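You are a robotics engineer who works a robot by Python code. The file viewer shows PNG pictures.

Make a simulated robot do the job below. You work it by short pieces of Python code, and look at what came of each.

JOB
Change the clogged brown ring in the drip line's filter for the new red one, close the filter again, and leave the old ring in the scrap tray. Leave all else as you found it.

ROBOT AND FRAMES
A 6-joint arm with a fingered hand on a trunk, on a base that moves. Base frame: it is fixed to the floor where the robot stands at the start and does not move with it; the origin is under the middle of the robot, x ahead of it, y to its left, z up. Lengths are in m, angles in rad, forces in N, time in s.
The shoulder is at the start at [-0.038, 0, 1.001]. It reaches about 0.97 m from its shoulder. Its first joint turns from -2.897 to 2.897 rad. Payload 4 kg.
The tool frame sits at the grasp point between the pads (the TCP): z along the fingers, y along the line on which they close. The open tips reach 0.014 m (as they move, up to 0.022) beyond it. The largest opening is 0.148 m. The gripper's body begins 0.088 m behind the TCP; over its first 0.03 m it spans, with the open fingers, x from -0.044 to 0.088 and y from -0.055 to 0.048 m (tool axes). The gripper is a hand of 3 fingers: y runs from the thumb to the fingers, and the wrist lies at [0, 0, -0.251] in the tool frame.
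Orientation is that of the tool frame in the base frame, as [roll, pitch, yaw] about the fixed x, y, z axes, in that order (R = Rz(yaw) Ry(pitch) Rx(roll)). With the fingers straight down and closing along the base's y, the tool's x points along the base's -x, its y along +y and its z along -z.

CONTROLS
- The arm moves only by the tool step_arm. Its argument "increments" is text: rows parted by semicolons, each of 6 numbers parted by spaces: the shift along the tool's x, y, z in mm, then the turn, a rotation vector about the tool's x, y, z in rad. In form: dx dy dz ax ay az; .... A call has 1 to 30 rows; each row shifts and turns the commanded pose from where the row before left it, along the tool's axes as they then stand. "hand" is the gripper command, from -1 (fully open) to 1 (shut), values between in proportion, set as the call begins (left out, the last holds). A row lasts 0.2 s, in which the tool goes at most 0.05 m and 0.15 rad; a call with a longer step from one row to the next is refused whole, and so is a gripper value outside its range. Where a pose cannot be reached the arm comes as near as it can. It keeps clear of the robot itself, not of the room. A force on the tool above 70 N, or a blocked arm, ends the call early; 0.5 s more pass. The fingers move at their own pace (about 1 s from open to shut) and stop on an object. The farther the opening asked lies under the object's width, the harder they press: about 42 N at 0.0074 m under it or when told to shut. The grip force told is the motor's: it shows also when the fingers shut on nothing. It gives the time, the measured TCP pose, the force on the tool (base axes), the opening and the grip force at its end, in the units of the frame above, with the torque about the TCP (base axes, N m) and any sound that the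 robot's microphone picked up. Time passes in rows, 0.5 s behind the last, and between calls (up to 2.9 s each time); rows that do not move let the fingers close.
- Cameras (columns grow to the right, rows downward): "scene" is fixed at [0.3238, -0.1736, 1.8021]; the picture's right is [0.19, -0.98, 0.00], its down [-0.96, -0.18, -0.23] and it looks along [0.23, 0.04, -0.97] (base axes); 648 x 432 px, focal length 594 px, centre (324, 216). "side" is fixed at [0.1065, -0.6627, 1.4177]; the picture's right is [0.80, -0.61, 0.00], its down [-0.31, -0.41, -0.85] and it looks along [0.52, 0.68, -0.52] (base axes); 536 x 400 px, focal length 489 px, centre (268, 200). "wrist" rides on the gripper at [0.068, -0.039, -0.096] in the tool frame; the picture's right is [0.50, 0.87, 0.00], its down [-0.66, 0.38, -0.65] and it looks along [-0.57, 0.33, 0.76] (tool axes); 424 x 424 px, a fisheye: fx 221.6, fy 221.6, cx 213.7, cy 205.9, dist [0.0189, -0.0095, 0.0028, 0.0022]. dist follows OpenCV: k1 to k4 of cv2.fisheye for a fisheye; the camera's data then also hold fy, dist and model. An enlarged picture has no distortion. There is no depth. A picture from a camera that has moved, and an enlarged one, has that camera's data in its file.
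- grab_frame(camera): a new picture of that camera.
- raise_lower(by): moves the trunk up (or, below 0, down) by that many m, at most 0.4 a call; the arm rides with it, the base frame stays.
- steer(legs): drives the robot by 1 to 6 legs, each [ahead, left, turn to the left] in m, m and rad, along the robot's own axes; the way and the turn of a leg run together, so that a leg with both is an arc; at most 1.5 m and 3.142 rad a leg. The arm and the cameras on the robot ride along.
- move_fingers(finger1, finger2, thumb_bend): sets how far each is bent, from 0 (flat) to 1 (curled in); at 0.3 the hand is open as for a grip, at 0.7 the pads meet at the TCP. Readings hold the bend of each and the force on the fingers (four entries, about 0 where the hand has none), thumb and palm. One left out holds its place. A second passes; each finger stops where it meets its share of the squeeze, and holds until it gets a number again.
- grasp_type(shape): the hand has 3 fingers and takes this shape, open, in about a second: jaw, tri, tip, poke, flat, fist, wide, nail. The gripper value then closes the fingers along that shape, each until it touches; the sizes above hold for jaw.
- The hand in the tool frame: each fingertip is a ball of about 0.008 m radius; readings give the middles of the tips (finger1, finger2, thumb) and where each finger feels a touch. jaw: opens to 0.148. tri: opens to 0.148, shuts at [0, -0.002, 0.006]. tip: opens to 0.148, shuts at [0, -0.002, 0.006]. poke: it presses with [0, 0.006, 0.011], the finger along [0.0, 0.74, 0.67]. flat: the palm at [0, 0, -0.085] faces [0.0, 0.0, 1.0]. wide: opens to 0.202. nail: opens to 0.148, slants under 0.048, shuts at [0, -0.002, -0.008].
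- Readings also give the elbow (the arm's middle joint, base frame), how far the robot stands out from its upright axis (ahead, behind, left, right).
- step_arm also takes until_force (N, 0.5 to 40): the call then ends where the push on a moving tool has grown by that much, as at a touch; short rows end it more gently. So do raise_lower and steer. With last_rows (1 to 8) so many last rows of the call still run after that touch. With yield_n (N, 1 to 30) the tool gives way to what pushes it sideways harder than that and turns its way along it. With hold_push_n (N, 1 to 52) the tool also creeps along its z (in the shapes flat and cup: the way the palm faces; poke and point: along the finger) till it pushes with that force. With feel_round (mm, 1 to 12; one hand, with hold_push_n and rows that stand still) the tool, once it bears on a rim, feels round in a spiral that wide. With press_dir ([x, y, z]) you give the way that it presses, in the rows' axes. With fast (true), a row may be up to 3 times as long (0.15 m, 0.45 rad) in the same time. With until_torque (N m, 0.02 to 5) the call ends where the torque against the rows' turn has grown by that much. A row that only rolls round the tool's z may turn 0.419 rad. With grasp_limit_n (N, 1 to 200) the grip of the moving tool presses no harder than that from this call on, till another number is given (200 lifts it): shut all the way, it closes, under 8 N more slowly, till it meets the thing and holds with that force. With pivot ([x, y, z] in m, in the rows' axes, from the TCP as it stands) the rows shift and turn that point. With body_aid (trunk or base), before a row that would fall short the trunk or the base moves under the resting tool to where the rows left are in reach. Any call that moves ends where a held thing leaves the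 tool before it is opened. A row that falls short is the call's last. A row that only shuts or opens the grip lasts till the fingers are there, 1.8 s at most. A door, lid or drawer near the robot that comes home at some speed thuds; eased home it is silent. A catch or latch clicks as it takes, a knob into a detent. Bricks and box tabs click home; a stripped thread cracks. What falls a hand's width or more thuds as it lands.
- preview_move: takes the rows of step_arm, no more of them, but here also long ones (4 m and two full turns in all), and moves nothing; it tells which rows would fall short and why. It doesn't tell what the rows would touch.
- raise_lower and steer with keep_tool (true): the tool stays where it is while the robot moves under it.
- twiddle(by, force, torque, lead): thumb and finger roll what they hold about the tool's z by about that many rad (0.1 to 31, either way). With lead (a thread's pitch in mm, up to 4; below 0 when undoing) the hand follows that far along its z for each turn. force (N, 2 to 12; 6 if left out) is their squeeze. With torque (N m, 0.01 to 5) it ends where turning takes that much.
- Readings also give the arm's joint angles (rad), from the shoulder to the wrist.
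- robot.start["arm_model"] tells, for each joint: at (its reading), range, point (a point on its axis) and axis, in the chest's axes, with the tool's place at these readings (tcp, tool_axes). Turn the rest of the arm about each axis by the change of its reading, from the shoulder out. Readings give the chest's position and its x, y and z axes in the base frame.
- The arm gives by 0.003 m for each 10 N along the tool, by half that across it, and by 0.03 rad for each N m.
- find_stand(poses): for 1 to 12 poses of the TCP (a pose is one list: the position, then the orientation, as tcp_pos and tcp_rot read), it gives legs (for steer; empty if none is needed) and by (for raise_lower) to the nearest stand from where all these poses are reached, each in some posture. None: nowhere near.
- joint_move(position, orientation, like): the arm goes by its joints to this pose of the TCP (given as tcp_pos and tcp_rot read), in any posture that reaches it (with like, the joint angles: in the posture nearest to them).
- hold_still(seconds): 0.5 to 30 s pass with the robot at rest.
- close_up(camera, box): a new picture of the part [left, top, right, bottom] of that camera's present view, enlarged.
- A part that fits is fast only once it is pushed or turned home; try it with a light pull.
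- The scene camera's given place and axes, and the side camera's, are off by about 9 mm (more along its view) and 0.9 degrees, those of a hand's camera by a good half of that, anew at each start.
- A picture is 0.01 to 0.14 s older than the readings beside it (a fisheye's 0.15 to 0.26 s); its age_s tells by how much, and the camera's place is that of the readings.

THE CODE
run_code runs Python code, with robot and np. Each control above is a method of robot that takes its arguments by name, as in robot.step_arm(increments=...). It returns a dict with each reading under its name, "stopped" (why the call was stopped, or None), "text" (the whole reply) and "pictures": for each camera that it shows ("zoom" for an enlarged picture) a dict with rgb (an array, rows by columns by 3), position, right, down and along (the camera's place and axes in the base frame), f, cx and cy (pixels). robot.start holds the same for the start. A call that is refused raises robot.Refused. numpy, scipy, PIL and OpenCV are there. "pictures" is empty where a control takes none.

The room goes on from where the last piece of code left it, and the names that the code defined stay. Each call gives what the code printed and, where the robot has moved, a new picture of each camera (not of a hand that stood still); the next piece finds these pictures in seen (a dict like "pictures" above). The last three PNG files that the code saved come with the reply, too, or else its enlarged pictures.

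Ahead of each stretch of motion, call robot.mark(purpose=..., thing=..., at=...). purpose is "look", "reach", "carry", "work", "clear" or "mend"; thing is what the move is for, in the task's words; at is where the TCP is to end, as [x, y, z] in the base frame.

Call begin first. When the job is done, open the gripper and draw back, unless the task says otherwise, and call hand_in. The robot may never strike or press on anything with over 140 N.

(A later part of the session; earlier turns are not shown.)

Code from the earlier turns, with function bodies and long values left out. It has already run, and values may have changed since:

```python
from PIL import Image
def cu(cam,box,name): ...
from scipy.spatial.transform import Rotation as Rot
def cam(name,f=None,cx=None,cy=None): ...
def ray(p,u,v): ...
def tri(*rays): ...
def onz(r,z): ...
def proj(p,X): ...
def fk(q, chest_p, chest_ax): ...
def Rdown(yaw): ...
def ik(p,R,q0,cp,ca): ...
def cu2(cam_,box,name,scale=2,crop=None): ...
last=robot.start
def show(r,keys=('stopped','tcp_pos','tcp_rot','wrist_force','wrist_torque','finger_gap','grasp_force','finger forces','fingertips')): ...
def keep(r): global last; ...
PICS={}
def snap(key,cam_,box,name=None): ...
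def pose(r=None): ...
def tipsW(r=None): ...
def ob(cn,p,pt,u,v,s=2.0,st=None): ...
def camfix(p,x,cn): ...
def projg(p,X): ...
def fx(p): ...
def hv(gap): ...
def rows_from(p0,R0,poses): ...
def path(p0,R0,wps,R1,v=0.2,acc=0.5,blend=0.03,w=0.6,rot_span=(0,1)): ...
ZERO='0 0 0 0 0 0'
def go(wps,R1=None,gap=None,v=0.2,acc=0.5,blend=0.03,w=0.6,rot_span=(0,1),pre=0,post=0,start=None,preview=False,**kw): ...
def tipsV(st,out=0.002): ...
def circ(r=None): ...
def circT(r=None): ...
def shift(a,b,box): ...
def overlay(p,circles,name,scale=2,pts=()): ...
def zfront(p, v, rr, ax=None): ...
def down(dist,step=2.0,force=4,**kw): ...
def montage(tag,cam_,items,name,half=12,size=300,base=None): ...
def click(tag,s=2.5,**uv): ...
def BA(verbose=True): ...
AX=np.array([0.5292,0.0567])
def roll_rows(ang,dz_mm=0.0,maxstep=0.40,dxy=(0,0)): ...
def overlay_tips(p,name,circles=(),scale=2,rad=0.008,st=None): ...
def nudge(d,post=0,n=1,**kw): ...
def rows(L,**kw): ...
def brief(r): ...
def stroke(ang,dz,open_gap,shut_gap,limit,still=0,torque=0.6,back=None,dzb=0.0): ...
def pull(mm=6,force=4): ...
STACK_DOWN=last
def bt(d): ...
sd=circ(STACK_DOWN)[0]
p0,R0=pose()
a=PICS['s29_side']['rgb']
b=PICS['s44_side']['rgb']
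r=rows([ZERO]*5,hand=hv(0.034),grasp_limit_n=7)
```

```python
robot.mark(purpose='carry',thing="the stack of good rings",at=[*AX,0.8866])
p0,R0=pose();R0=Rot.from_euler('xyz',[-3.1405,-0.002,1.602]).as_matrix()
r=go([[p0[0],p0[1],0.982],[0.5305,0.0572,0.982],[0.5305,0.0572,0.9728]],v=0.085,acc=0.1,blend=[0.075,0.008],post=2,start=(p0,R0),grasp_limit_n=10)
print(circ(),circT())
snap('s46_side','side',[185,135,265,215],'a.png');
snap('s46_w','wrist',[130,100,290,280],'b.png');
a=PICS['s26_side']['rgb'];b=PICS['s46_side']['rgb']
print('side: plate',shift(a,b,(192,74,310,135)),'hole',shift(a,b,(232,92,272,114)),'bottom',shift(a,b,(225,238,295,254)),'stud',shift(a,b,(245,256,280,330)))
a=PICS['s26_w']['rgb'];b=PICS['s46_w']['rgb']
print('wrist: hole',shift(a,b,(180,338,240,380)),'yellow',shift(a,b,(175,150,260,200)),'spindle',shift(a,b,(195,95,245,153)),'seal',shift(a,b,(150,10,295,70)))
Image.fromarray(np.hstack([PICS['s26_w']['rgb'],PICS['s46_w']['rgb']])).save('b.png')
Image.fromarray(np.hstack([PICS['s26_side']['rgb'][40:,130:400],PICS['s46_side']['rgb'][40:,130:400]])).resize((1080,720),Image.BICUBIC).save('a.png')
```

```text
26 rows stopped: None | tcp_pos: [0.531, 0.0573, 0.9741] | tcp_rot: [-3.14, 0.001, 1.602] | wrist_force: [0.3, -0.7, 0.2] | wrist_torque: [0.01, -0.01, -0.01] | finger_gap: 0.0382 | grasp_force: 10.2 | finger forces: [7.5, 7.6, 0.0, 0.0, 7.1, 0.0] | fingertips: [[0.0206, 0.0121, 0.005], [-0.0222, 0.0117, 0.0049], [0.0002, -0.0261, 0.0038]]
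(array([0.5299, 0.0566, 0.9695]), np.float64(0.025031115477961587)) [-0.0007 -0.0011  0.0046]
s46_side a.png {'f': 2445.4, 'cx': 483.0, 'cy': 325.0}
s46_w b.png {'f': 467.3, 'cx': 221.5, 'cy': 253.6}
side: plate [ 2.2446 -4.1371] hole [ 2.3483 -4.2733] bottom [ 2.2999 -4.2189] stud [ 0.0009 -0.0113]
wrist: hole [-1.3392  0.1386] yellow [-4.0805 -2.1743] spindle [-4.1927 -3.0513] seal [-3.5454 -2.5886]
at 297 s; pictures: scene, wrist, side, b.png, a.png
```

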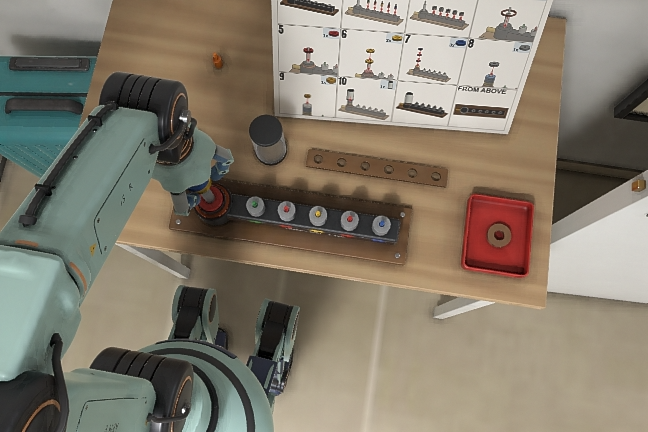

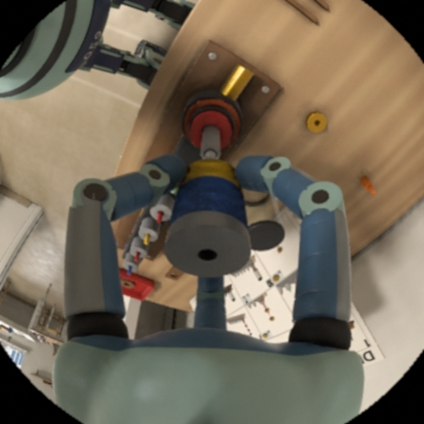

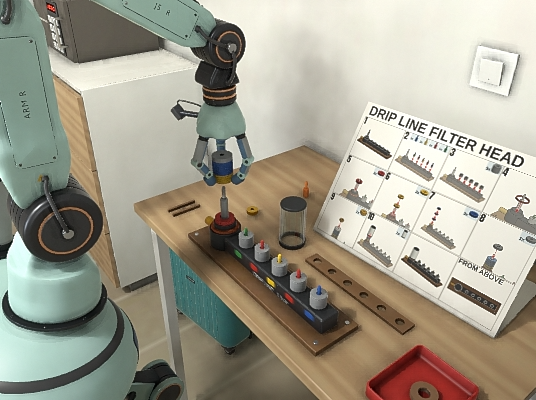

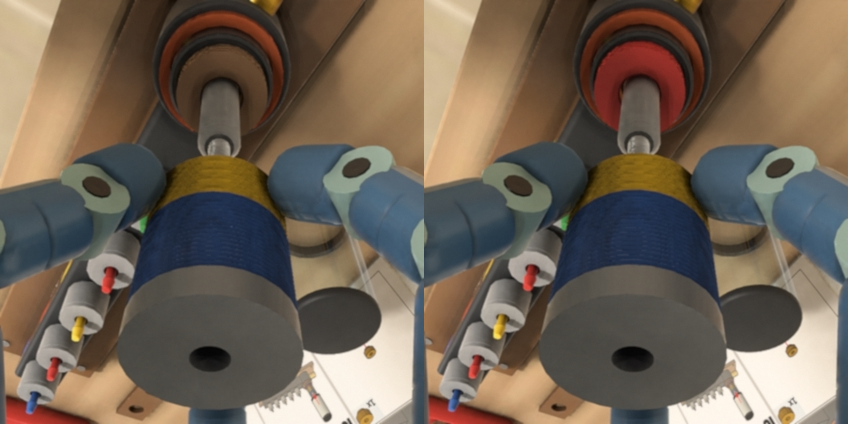

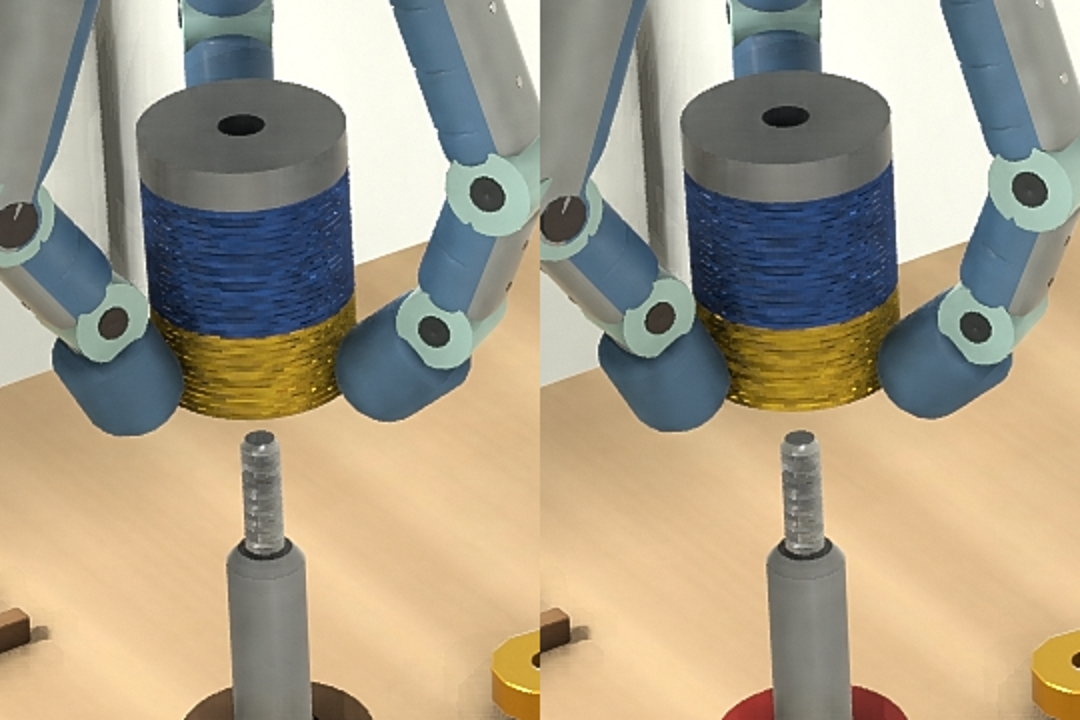

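```python
snap('s46_hi','side',[200,140,245,174],'a.png');
snap('s46_lo','side',[200,170,245,215],'b.png');
overlay(PICS['s46_hi'],[(*AX,1.0162,0.02),(*AX,1.0162,0.0045)],'a.png')
overlay(PICS['s46_lo'],[(*AX,0.9635,0.02),(*AX,0.945,0.003),(*AX,0.916,0.008)],'b.png')
snap('s46_w2','wrist',[170,105,250,280],'c.png');
im=Image.open('c.png').resize((848,848),Image.BICUBIC);im.save('c.png')
p=fx(PICS['s46_w2']);print(proj(p,p['position']+[0,0,-1]),[proj(p,[*AX,z]) for z in (0.8755,0.92,1.0162)])
```

```text
s46_hi a.png {'f': 5753.8, 'cx': 803.3, 'cy': 705.9}
s46_lo b.png {'f': 4347.3, 'cx': 672.4, 'cy': 266.7}
s46_w2 c.png {'f': 501.3, 'cx': 221.0, 'cy': 247.7}
[ 226.9386 -190.752 ] [array([216.0295,  76.955 ]), array([213.9035, 129.1248]), array([204.4145, 361.983 ])]
at 297 s; pictures: a.png, b.png, c.png
```

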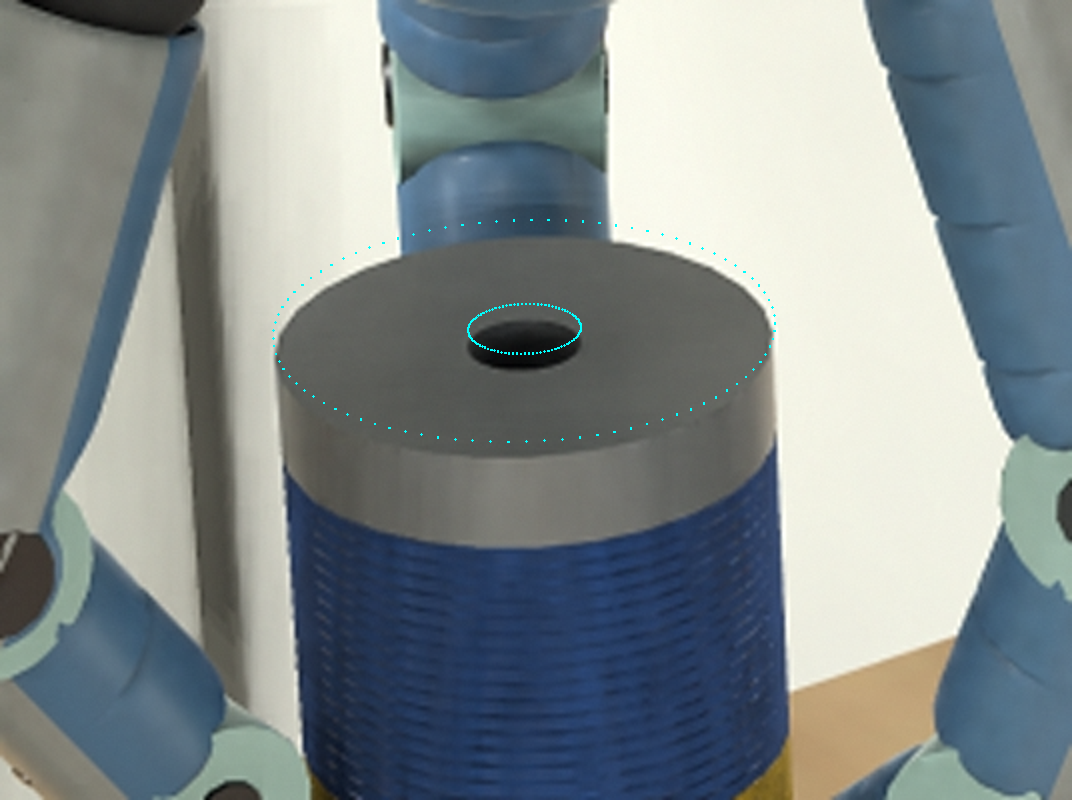

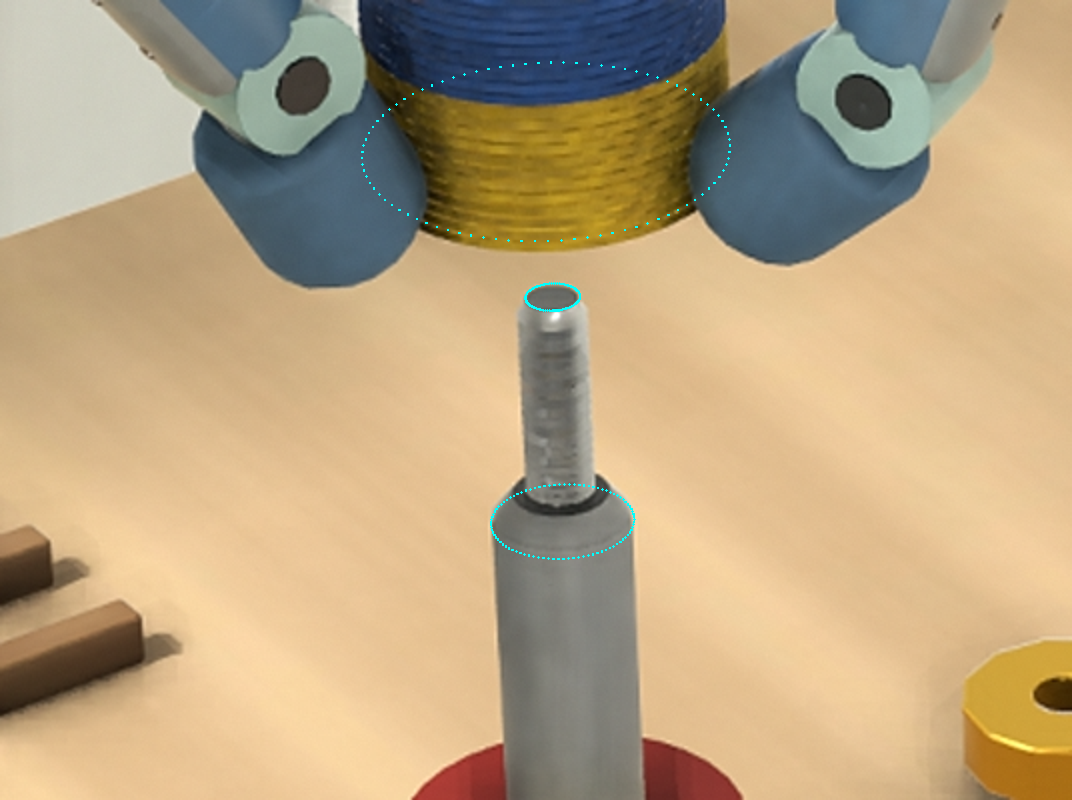

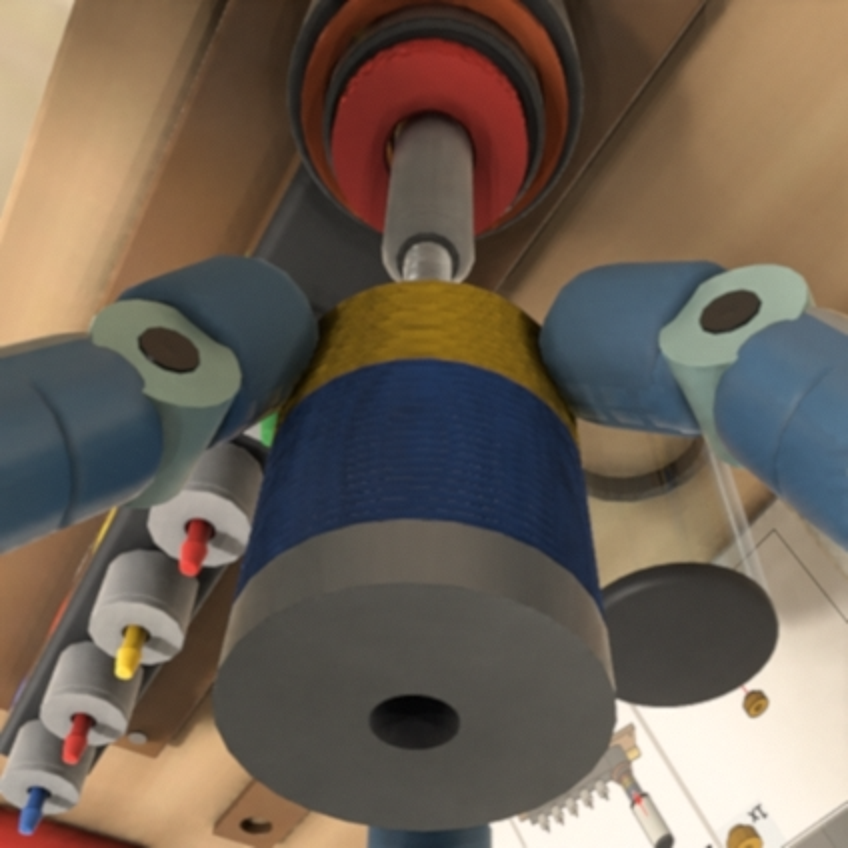

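```python
p0,R0=pose()
r=rows([bt([0,0,-3])]+[bt([0,0,-5])]*10+[bt([0,0,-3])]+[ZERO],until_force=4)
print(circ(),circT())
snap('s47_side','side',[195,160,255,215],'a.png');
snap('s47_w','wrist',[170,105,250,280],'b.png');
z=last['tcp_pos'][2]+0.0405
overlay(PICS['s47_side'],[(*AX,z,0.02),(*AX,z,0.0045)],'a.png')
overlay(PICS['s47_w'],[(*AX,z,0.0045),(*AX,0.8555,0.027)],'b.png')
```

```text
stopped: None | tcp_pos: [0.5308, 0.0572, 0.9166] | tcp_rot: [-3.14, 0.002, 1.602] | wrist_force: [0.3, 0.5, 0.2] | wrist_torque: [0.02, -0.01, -0.01] | finger_gap: 0.0382 | grasp_force: 9.8 | finger forces: [7.4, 7.6, 0.0, 0.0, 7.2, 0.0] | fingertips: [[0.0206, 0.0121, 0.005], [-0.0208, 0.0116, 0.0045], [0.0002, -0.0261, 0.0038]]
(array([0.5293, 0.0572, 0.9122]), np.float64(0.024620914057545445)) [ 0.0001 -0.0015  0.0044]
s47_side a.png {'f': 3556.9, 'cx': 580.7, 'cy': 290.9}
s47_w b.png {'f': 501.3, 'cx': 221.0, 'cy': 247.7}
at 300 s; pictures: scene, wrist, side, a.png, b.png
```

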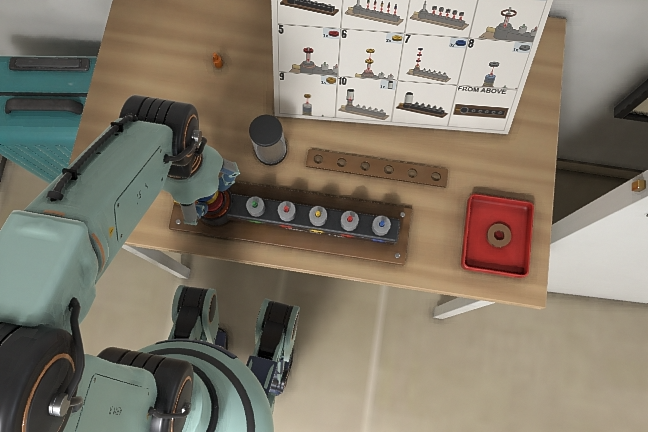

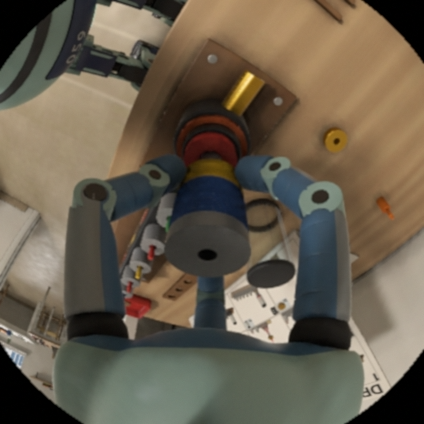

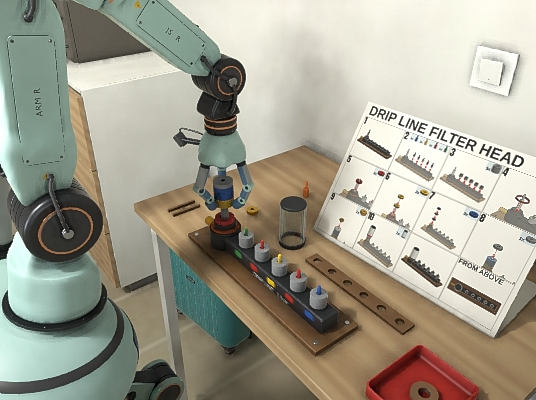

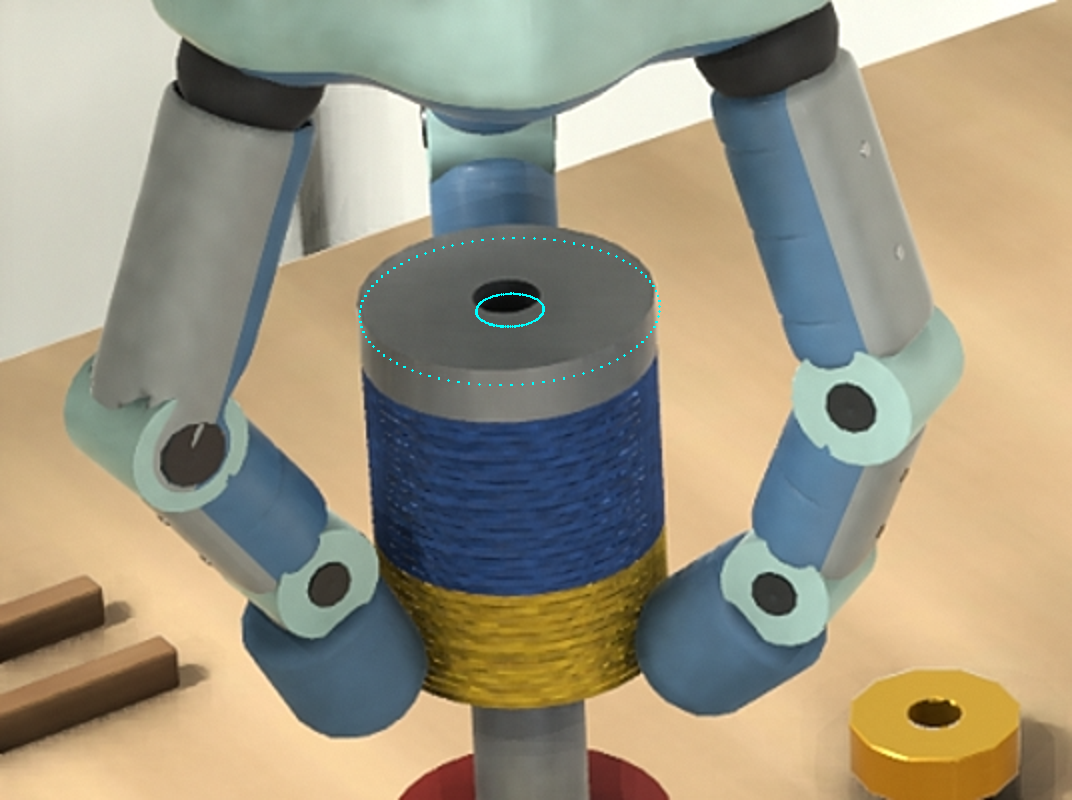

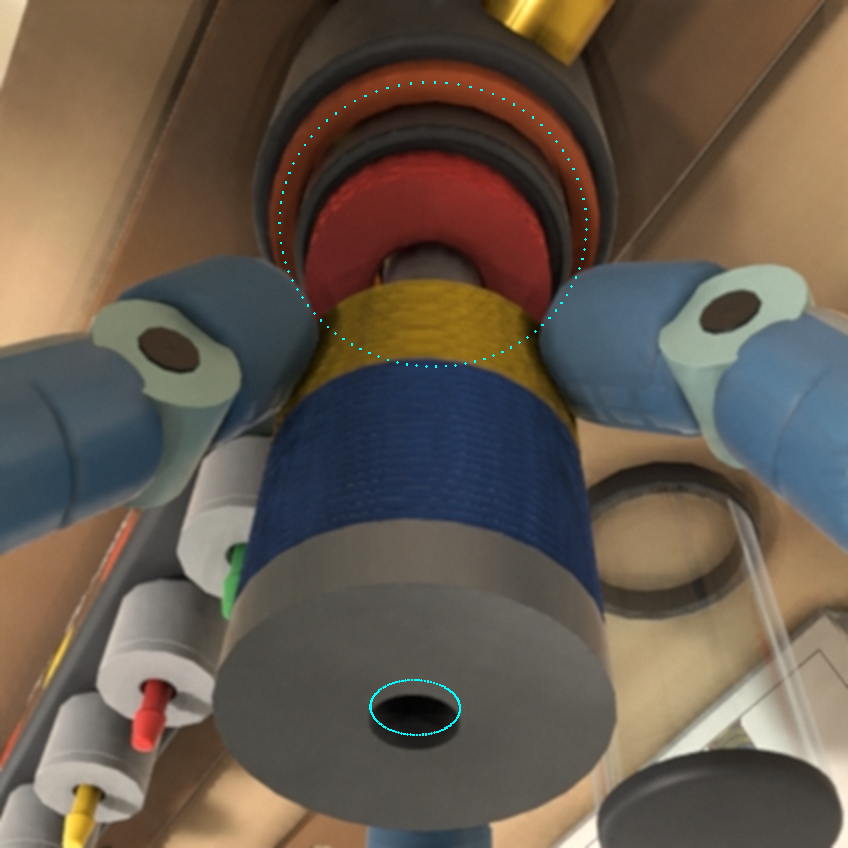

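```python
p0,R0=pose()
r=rows([bt([0,0,-2])]*7+[bt([0,0,-3.5])]*3+[bt([0,0,-2])]*7,until_force=3.5)
print(circ(),circT())
snap('s48_side','side',[190,180,260,240],'a.png');
snap('s48_w','wrist',[130,100,290,280],'b.png');
```

```text
stopped: stopped in row 16: the force on the tool changed by as much as was asked; the commanded pose now lies on the row's line, as far along as the tool got | tcp_pos: [0.5301, 0.057, 0.8852] | tcp_rot: [-3.139, 0.001, 1.602] | wrist_force: [-0.3, -0.5, 0.8] | wrist_torque: [0.02, 0.02, 0.01] | finger_gap: 0.0392 | grasp_force: 9.8 | finger forces: [8.0, 8.1, 0.0, 0.1, 8.2, 0.1] | fingertips: [[0.0206, 0.0121, 0.005], [-0.0223, 0.0117, 0.0039], [0.0002, -0.0261, 0.0038]]
(array([0.5291, 0.0562, 0.881 ]), np.float64(0.02505964615782169)) [-0.0007 -0.0011  0.0042]
s48_side a.png {'f': 3260.5, 'cx': 554.7, 'cy': 133.3}
s48_w b.png {'f': 467.3, 'cx': 221.5, 'cy': 253.6}
at 304 s; pictures: scene, wrist, side, a.png, b.png
```

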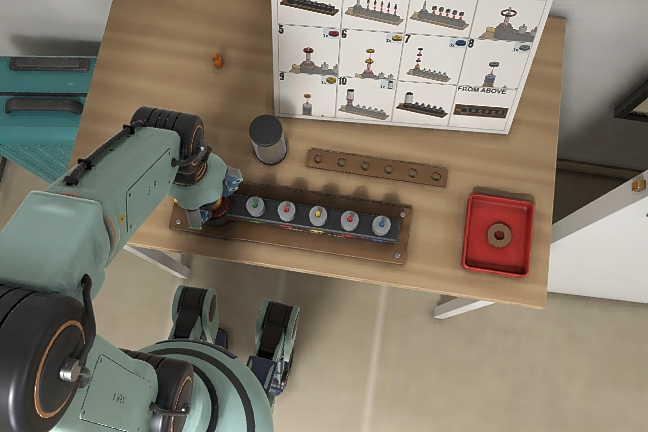

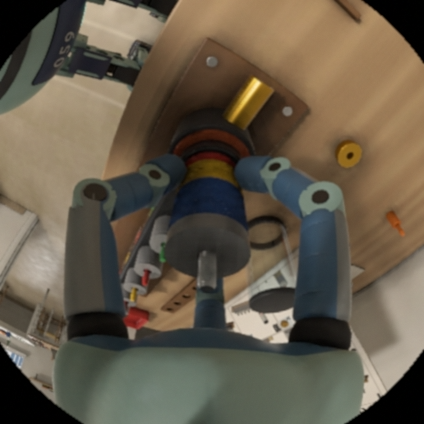

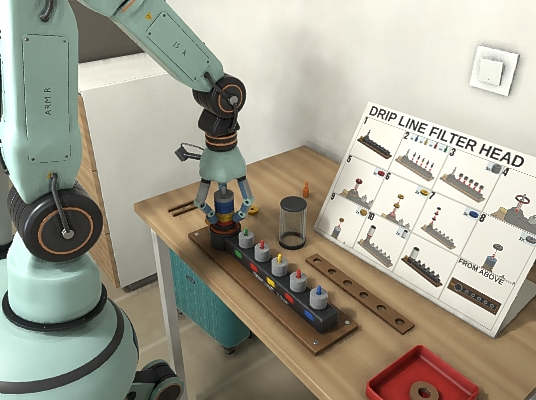

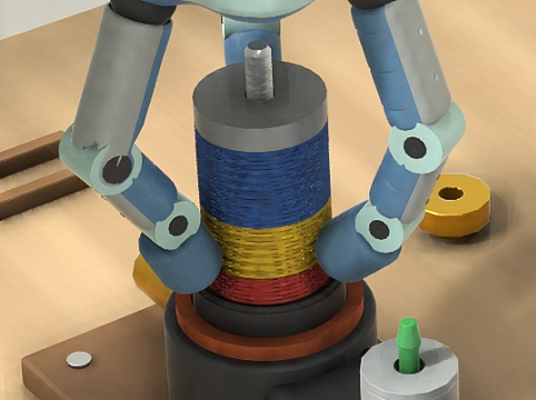

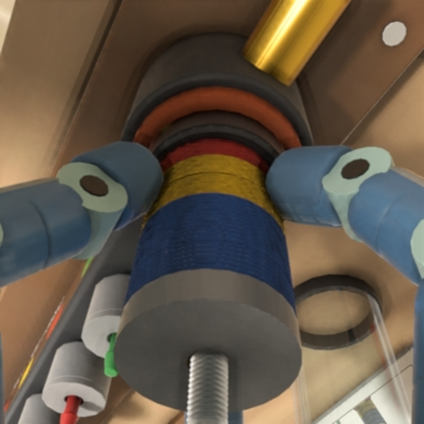

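```python
robot.mark(purpose='clear',thing="the stack of good rings",at=[*AX,0.97])
r=rows([ZERO],hand=hv(0.056))
snap('s49_nut','scene',[172,120,217,150],'c.png');
print('nut',onz(ray(fx(PICS['s48_side']),452,193),0.8115))
NUT=np.array([0.6448,0.1257])
robot.mark(purpose='reach',thing="the filter's brass nut",at=[*NUT,0.816])
p0,R0=pose()
r=go([[p0[0],p0[1],0.995],[*NUT,0.975],[*NUT,0.845]],v=0.17,acc=0.35,blend=[0.035,0.05])
r=go([*NUT,0.822],v=0.06,acc=0.3,gap=0.039,post=2)
print(circ())
snap('s50_side','side',[228,185,278,222],'a.png');
snap('s50_w','wrist',[140,110,280,260],'b.png');
overlay_tips(PICS['s50_side'],'a.png',[(*NUT,0.8115,0.014)])
```

```text
stopped: None | tcp_pos: [0.53, 0.057, 0.8848] | tcp_rot: [-3.14, 0.002, 1.602] | wrist_force: [-0.5, -0.1, -0.3] | wrist_torque: [-0.02, 0.0, 0.04] | finger_gap: 0.0548 | grasp_force: 0.1 | finger forces: [0.1, 0.0, 0.0, 0.0, 0.0, 0.1] | fingertips: [[0.03, 0.0167, 0.0067], [-0.0306, 0.0171, 0.0051], [0.0005, -0.0363, 0.0064]]
s49_nut c.png {'f': 8545.8, 'cx': 2188.8, 'cy': 1382.4}
nut [0.6477 0.1287 0.8115]
13 rows stopped: None | tcp_pos: [0.6463, 0.1256, 0.8429] | tcp_rot: [-3.14, 0.002, 1.602] | wrist_force: [-1.0, -0.6, 0.0] | wrist_torque: [0.0, -0.01, -0.01] | finger_gap: 0.0542 | grasp_force: 0.1 | finger forces: [0.0, 0.1, 0.0, 0.1, 0.0, 0.0] | fingertips: [[0.0313, 0.0177, 0.0063], [-0.0309, 0.0181, 0.0054], [0.0005, -0.0363, 0.0064]]
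5 rows stopped: None | tcp_pos: [0.6437, 0.1245, 0.8251] | tcp_rot: [-3.14, 0.002, 1.602] | wrist_force: [-0.5, 0.0, 0.0] | wrist_torque: [-0.01, -0.01, 0.0] | finger_gap: 0.0382 | grasp_force: 0.1 | finger forces: [0.1, 0.0, 0.1, 0.0, 0.1, 0.0] | fingertips: [[0.0231, 0.0134, 0.006], [-0.0229, 0.0149, 0.0065], [-0.0002, -0.0261, 0.0059]]
(array([0.6443, 0.1242, 0.819 ]), np.float64(0.026706012508343244))
s50_side a.png {'f': 5242.9, 'cx': 428.8, 'cy': 162.5}
s50_w b.png {'f': 575.1, 'cx': 223.1, 'cy': 275.3}
at 309 s; pictures: scene, wrist, side, c.png, b.png, a.png
```

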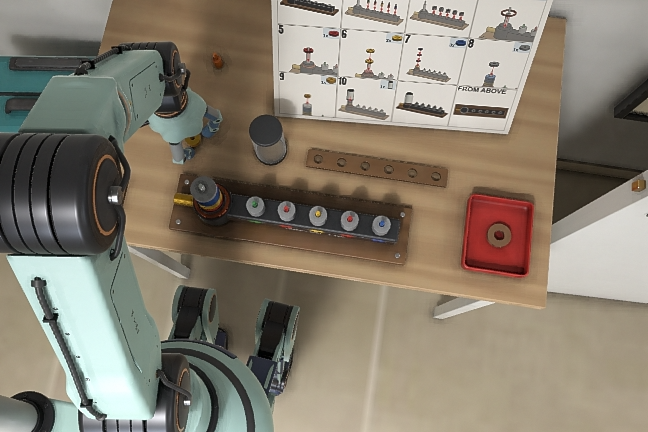

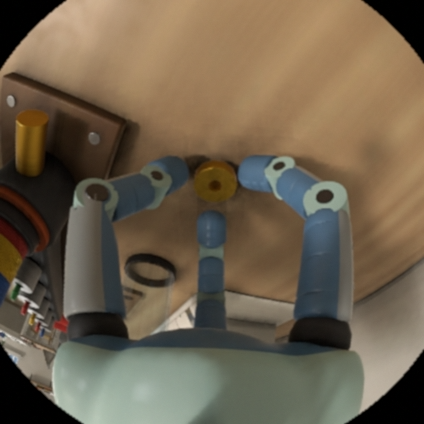

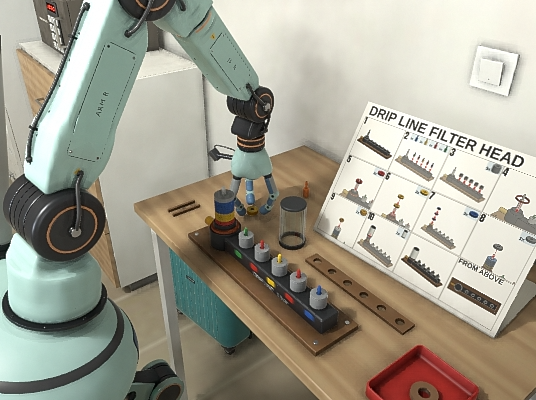

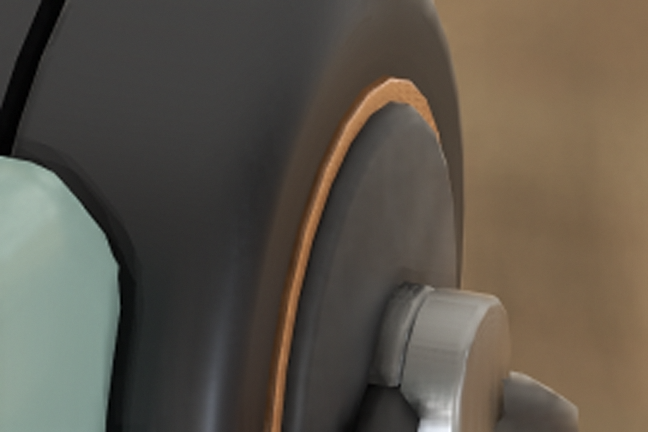

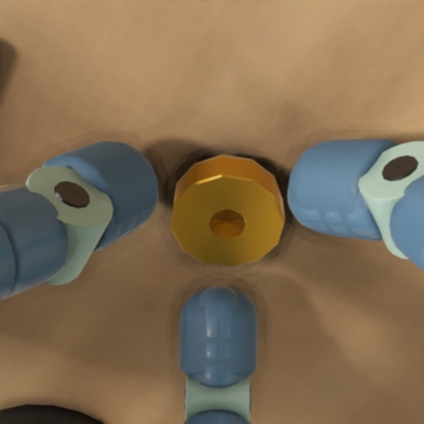

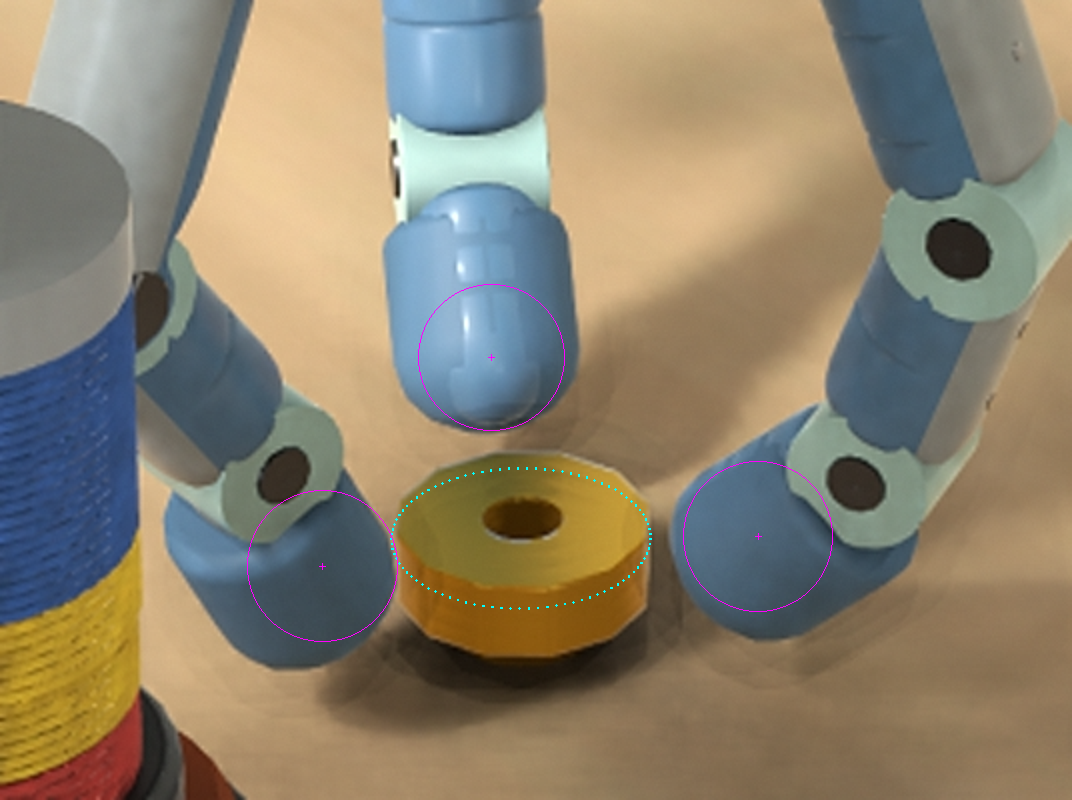

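```python
p0,R0=pose()
r=rows([bt([0.95,0.4,-2])]*2+[bt([0,0,-2])]*6,until_force=2.5)
r=rows([ZERO]*5,hand=hv(0.0215),grasp_limit_n=7);print(circ(),circT(),r.get('touch'))
snap('s51_side','side',[228,185,278,222],'a.png');
snap('s51_w','wrist',[140,110,280,260],'b.png');
Image.fromarray(np.hstack([PICS['s20_w']['rgb'],PICS['s51_w']['rgb']])).save('b.png')
```

```text
stopped: stopped in row 7: the force on the tool changed by as much as was asked; the commanded pose now lies on the row's line, as far along as the tool got | tcp_pos: [0.6459, 0.1264, 0.8153] | tcp_rot: [-3.14, 0.002, 1.602] | wrist_force: [0.6, -0.5, 0.9] | wrist_torque: [0.0, 0.01, 0.0] | finger_gap: 0.0393 | grasp_force: 0.0 | finger forces: [0.0, 0.3, 0.0, 0.1, 0.2, 0.0] | fingertips: [[0.0231, 0.0136, 0.0061], [-0.0242, 0.0144, 0.0059], [-0.0003, -0.0275, 0.0059]]
stopped: None | tcp_pos: [0.6458, 0.1264, 0.8152] | tcp_rot: [-3.14, 0.002, 1.602] | wrist_force: [-0.1, 0.2, -0.4] | wrist_torque: [0.0, 0.01, -0.01] | finger_gap: 0.0244 | grasp_force: 5.3 | finger forces: [4.3, 3.7, 0.0, 0.0, 4.5, 0.0] | fingertips: [[0.0163, 0.0097, 0.0041], [-0.0168, 0.01, 0.005], [-0.0004, -0.0191, 0.0055]]
(array([0.6459, 0.1261, 0.8103]), np.float64(0.01920715997903024)) [-0.0003  0.0001  0.0049] [[0.011, 0.0079, 0.0051], [-0.0106, 0.0092, 0.0047], [0.0004, -0.0128, 0.0053]]
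s51_side a.png {'f': 5242.9, 'cx': 428.8, 'cy': 162.5}
s51_w b.png {'f': 575.1, 'cx': 223.1, 'cy': 275.3}
at 312 s; pictures: scene, wrist, side, a.png, b.png
```

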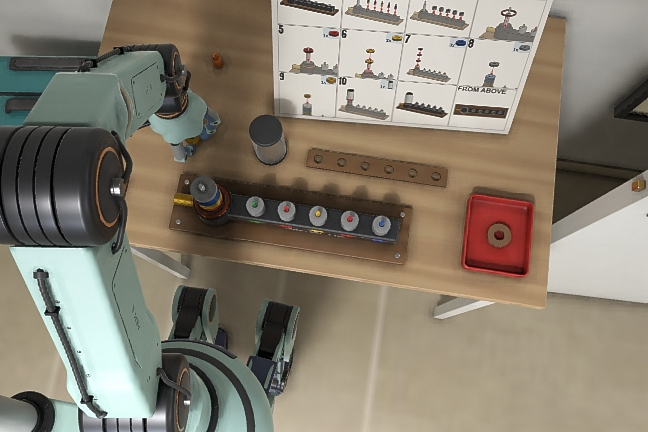

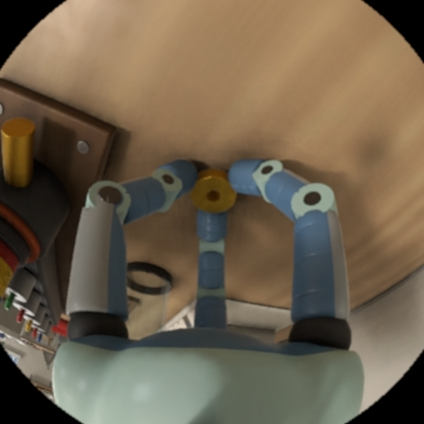

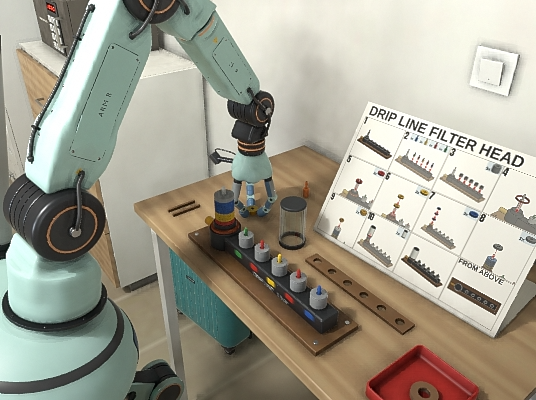

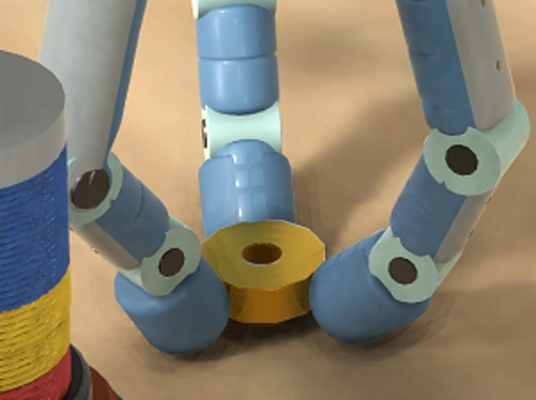

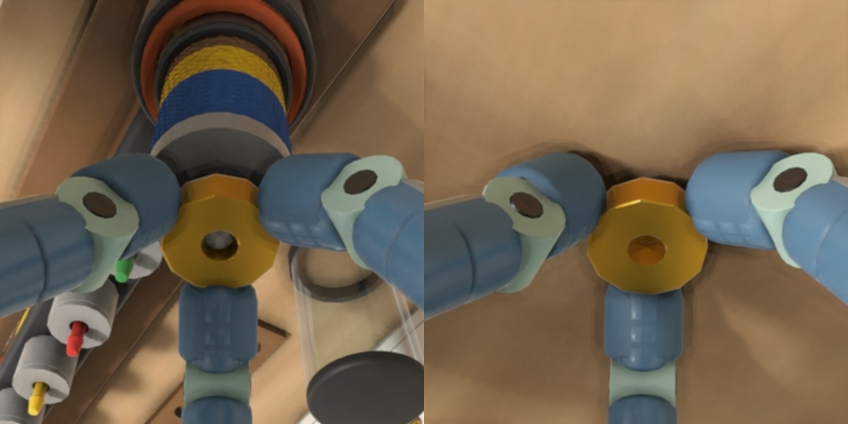

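```python
robot.mark(purpose='carry',thing="the filter's brass nut",at=[*AX,0.950])
p0,R0=pose()
T=AX+[0.0,0.0]
r=go([[p0[0],p0[1],0.985],[*T,0.985],[*T,0.968]],v=0.15,acc=0.3,blend=[0.06,0.015],post=2,grasp_limit_n=10)
print(circ(),circT())
snap('s52_side','side',[200,165,245,199],'a.png');
snap('s52_w','wrist',[160,110,260,230],'b.png');
z=last['tcp_pos'][2]-0.0018
overlay(PICS['s52_side'],[(*AX,z,0.014),(*AX,z,0.004),(*AX,0.945,0.003)],'a.png')
overlay(PICS['s52_w'],[(*AX,z,0.004),(*AX,0.945,0.003),(*AX,0.9283,0.02),(*AX,0.8555,0.0285)],'b.png')
```

```text
15 rows stopped: None | tcp_pos: [0.5294, 0.0557, 0.9685] | tcp_rot: [3.139, 0.003, 1.594] | wrist_force: [-0.1, -0.1, -0.3] | wrist_torque: [-0.02, 0.02, -0.01] | finger_gap: 0.0239 | grasp_force: 10.1 | finger forces: [8.9, 8.0, 0.0, 0.0, 7.9, 0.0] | fingertips: [[0.0163, 0.0097, 0.0041], [-0.0161, 0.0092, 0.0054], [-0.0001, -0.0182, 0.005]]
(array([0.5298, 0.0559, 0.9637]), np.float64(0.018574095483290715)) [0.0002 0.0004 0.0048]
s52_side a.png {'f': 5753.8, 'cx': 803.3, 'cy': 411.8}
s52_w b.png {'f': 729.6, 'cx': 225.5, 'cy': 342.6}
at 315 s; pictures: scene, wrist, side, a.png, b.png
```

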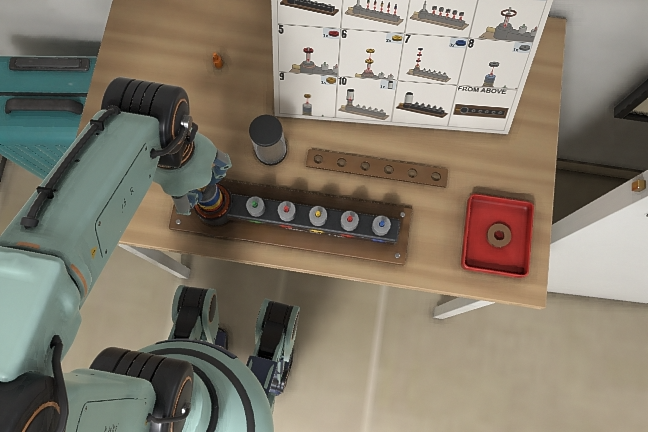

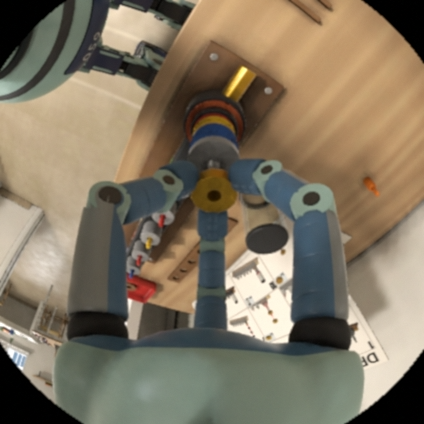

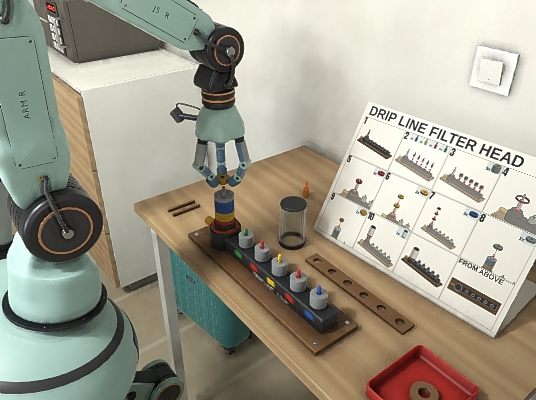

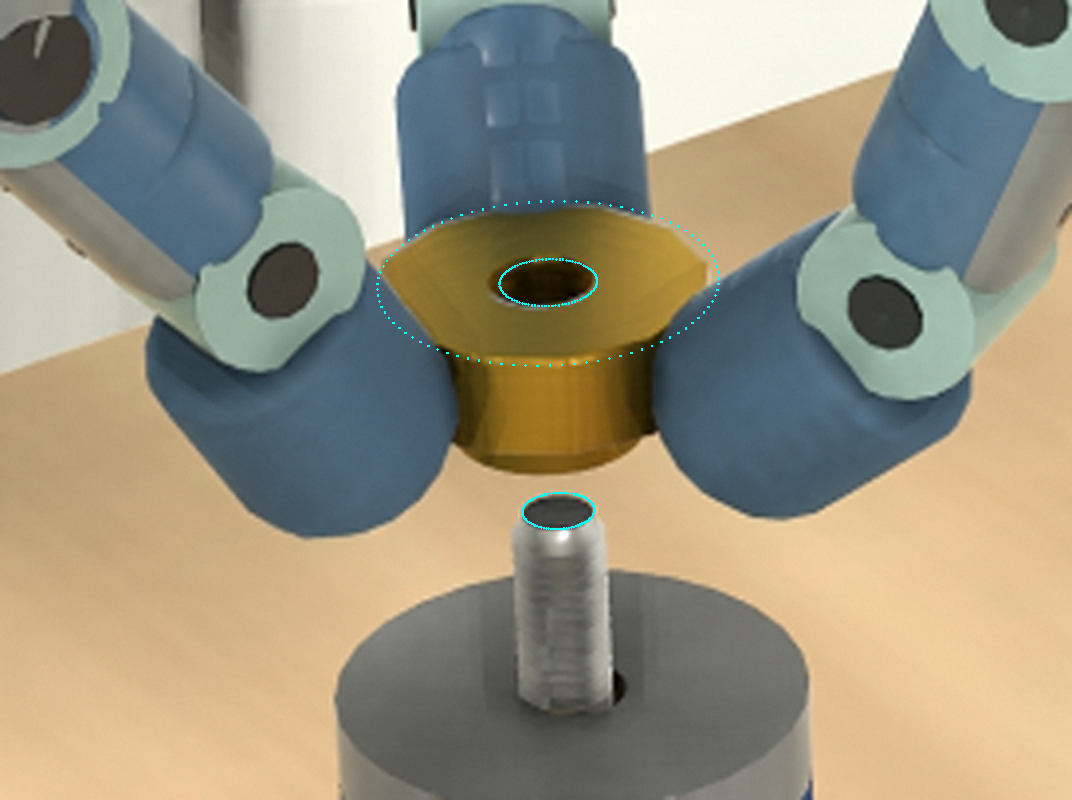

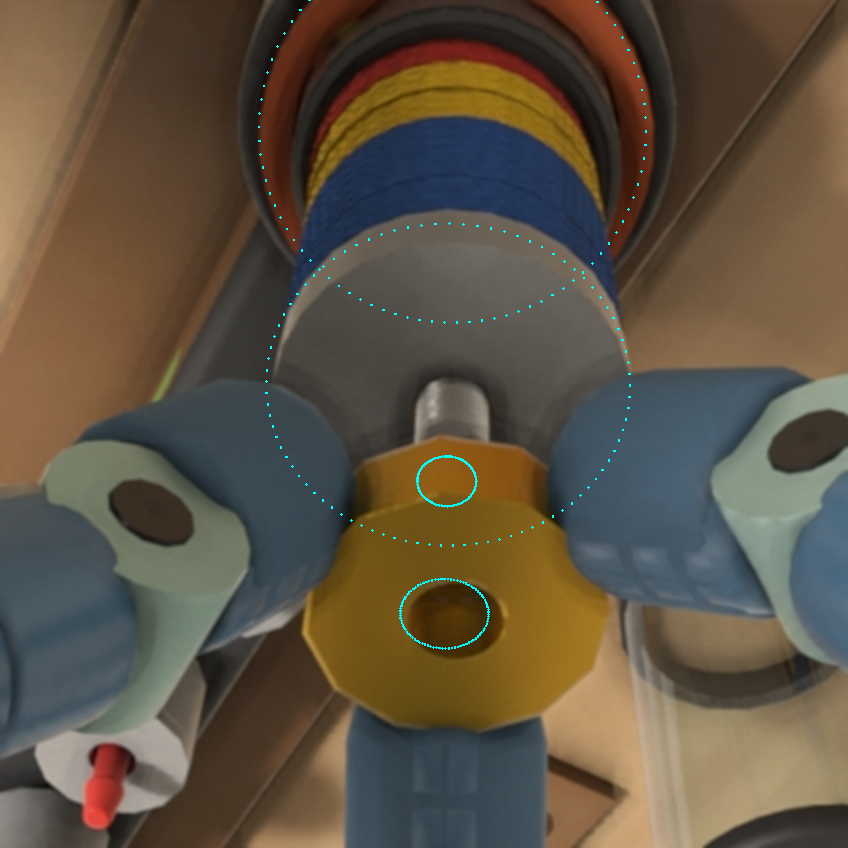

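```python
p0,R0=pose()
r=rows([bt([-0.1,-0.3,-2])]*2+[bt([0,0,-2.5])]*9,until_force=3)
print(circ(),circT())
snap('s53_side','side',[195,160,255,205],'a.png');
snap('s53_w','wrist',[140,110,280,260],'b.png');
Image.fromarray(np.hstack([PICS['s20_side']['rgb'],PICS['s53_side']['rgb']])).save('a.png')
```

```text
stopped: stopped in row 10: the force on the tool changed by as much as was asked; the commanded pose now lies on the row's line, as far along as the tool got | tcp_pos: [0.5287, 0.0555, 0.9481] | tcp_rot: [3.139, 0.003, 1.594] | wrist_force: [-1.1, -0.8, 2.0] | wrist_torque: [0.04, -0.02, 0.0] | finger_gap: 0.0239 | grasp_force: 9.9 | finger forces: [9.3, 8.3, 0.0, 0.1, 8.3, 0.1] | fingertips: [[0.0163, 0.0097, 0.0041], [-0.0161, 0.0092, 0.0054], [-0.0001, -0.0182, 0.005]]
(array([0.5291, 0.0557, 0.9433]), np.float64(0.018574095483290153)) [0.0002 0.0004 0.0048]
s53_side a.png {'f': 4347.3, 'cx': 650.2, 'cy': 355.6}
s53_w b.png {'f': 575.1, 'cx': 223.1, 'cy': 275.3}
at 318 s; pictures: scene, wrist, side, b.png, a.png
```

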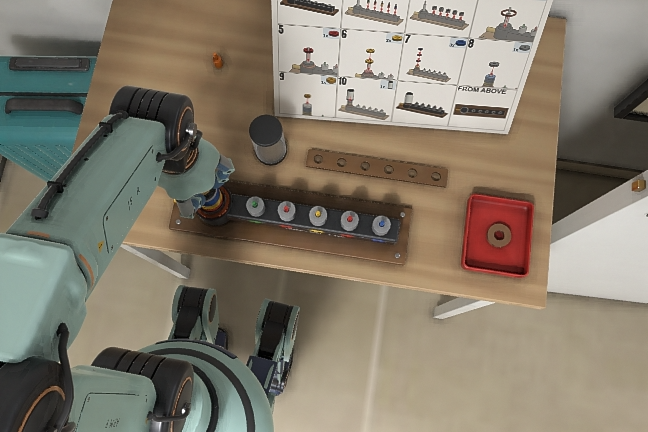

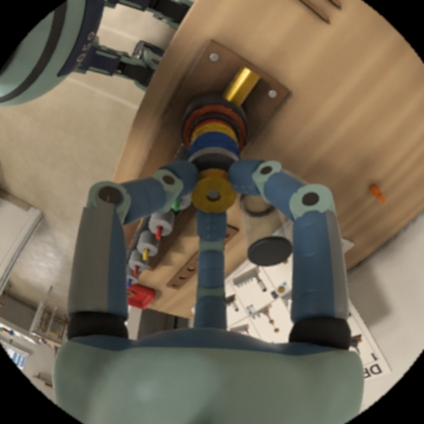

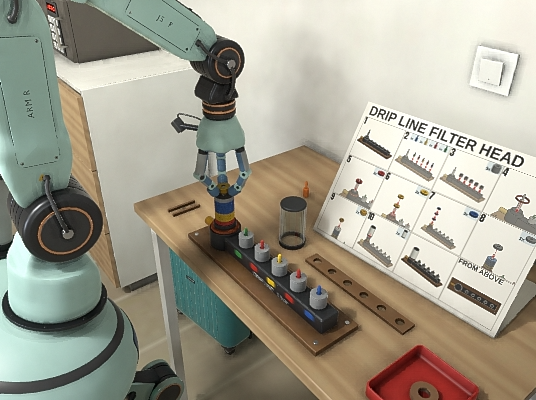

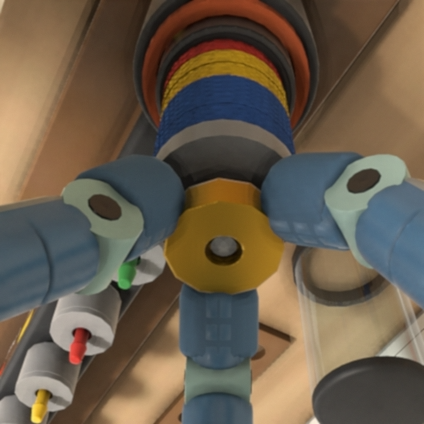

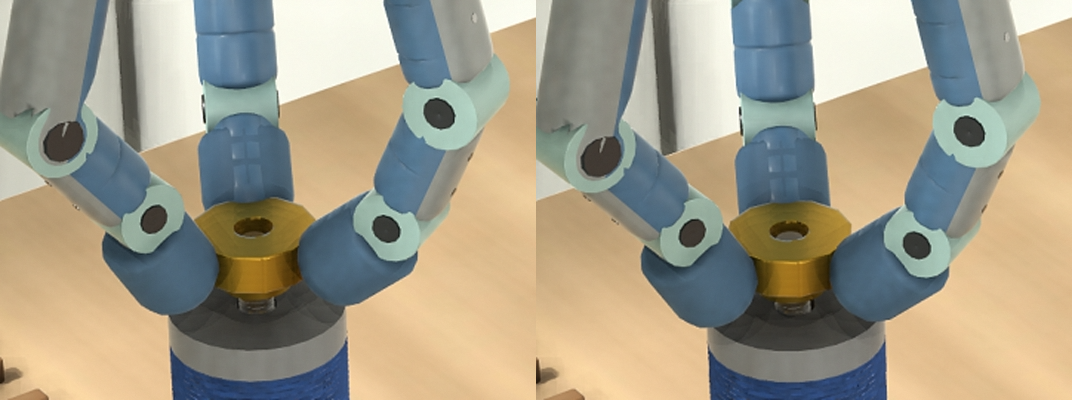

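```python
robot.mark(purpose='work',thing="the filter's brass nut",at=[*AX,0.944])
r=keep(robot.step_arm(increments='; '.join(roll_rows(2.85,0.8,0.3)+[ZERO]*2),fast=True,until_torque=0.25));brief(r)
snap('s54_side','side',[195,160,255,205],'a.png');
if not r['stopped']:
    r=stroke(5.7,1.6,0.037,0.021,12,still=3,torque=0.25,dzb=-1.0)
snap('s55_side','side',[195,160,255,205],'b.png');
snap('s55_w','wrist',[140,110,280,260],'c.png');
```

```text
t 320.6 tcp [0.5286, 0.0567, 0.9473] F [1.17, 2.83, -0.3] Tz 0.03 ff [8.8, 8.4, 9.1] c [-0.3303  0.037 ] q7 2.806 
s54_side a.png {'f': 4347.3, 'cx': 650.2, 'cy': 355.6}
  t 329.9 tcp [0.5276, 0.0554, 0.9479] F [-0.92, 0.34, 0.16] Tz 0.06 ff [5.0, 6.5, 7.0] c [-0.7474 -0.1113] q7 2.815 
s55_side b.png {'f': 4347.3, 'cx': 650.2, 'cy': 355.6}
s55_w c.png {'f': 575.1, 'cx': 223.1, 'cy': 275.3}
at 330 s; pictures: scene, wrist, side, a.png, b.png, c.png
```

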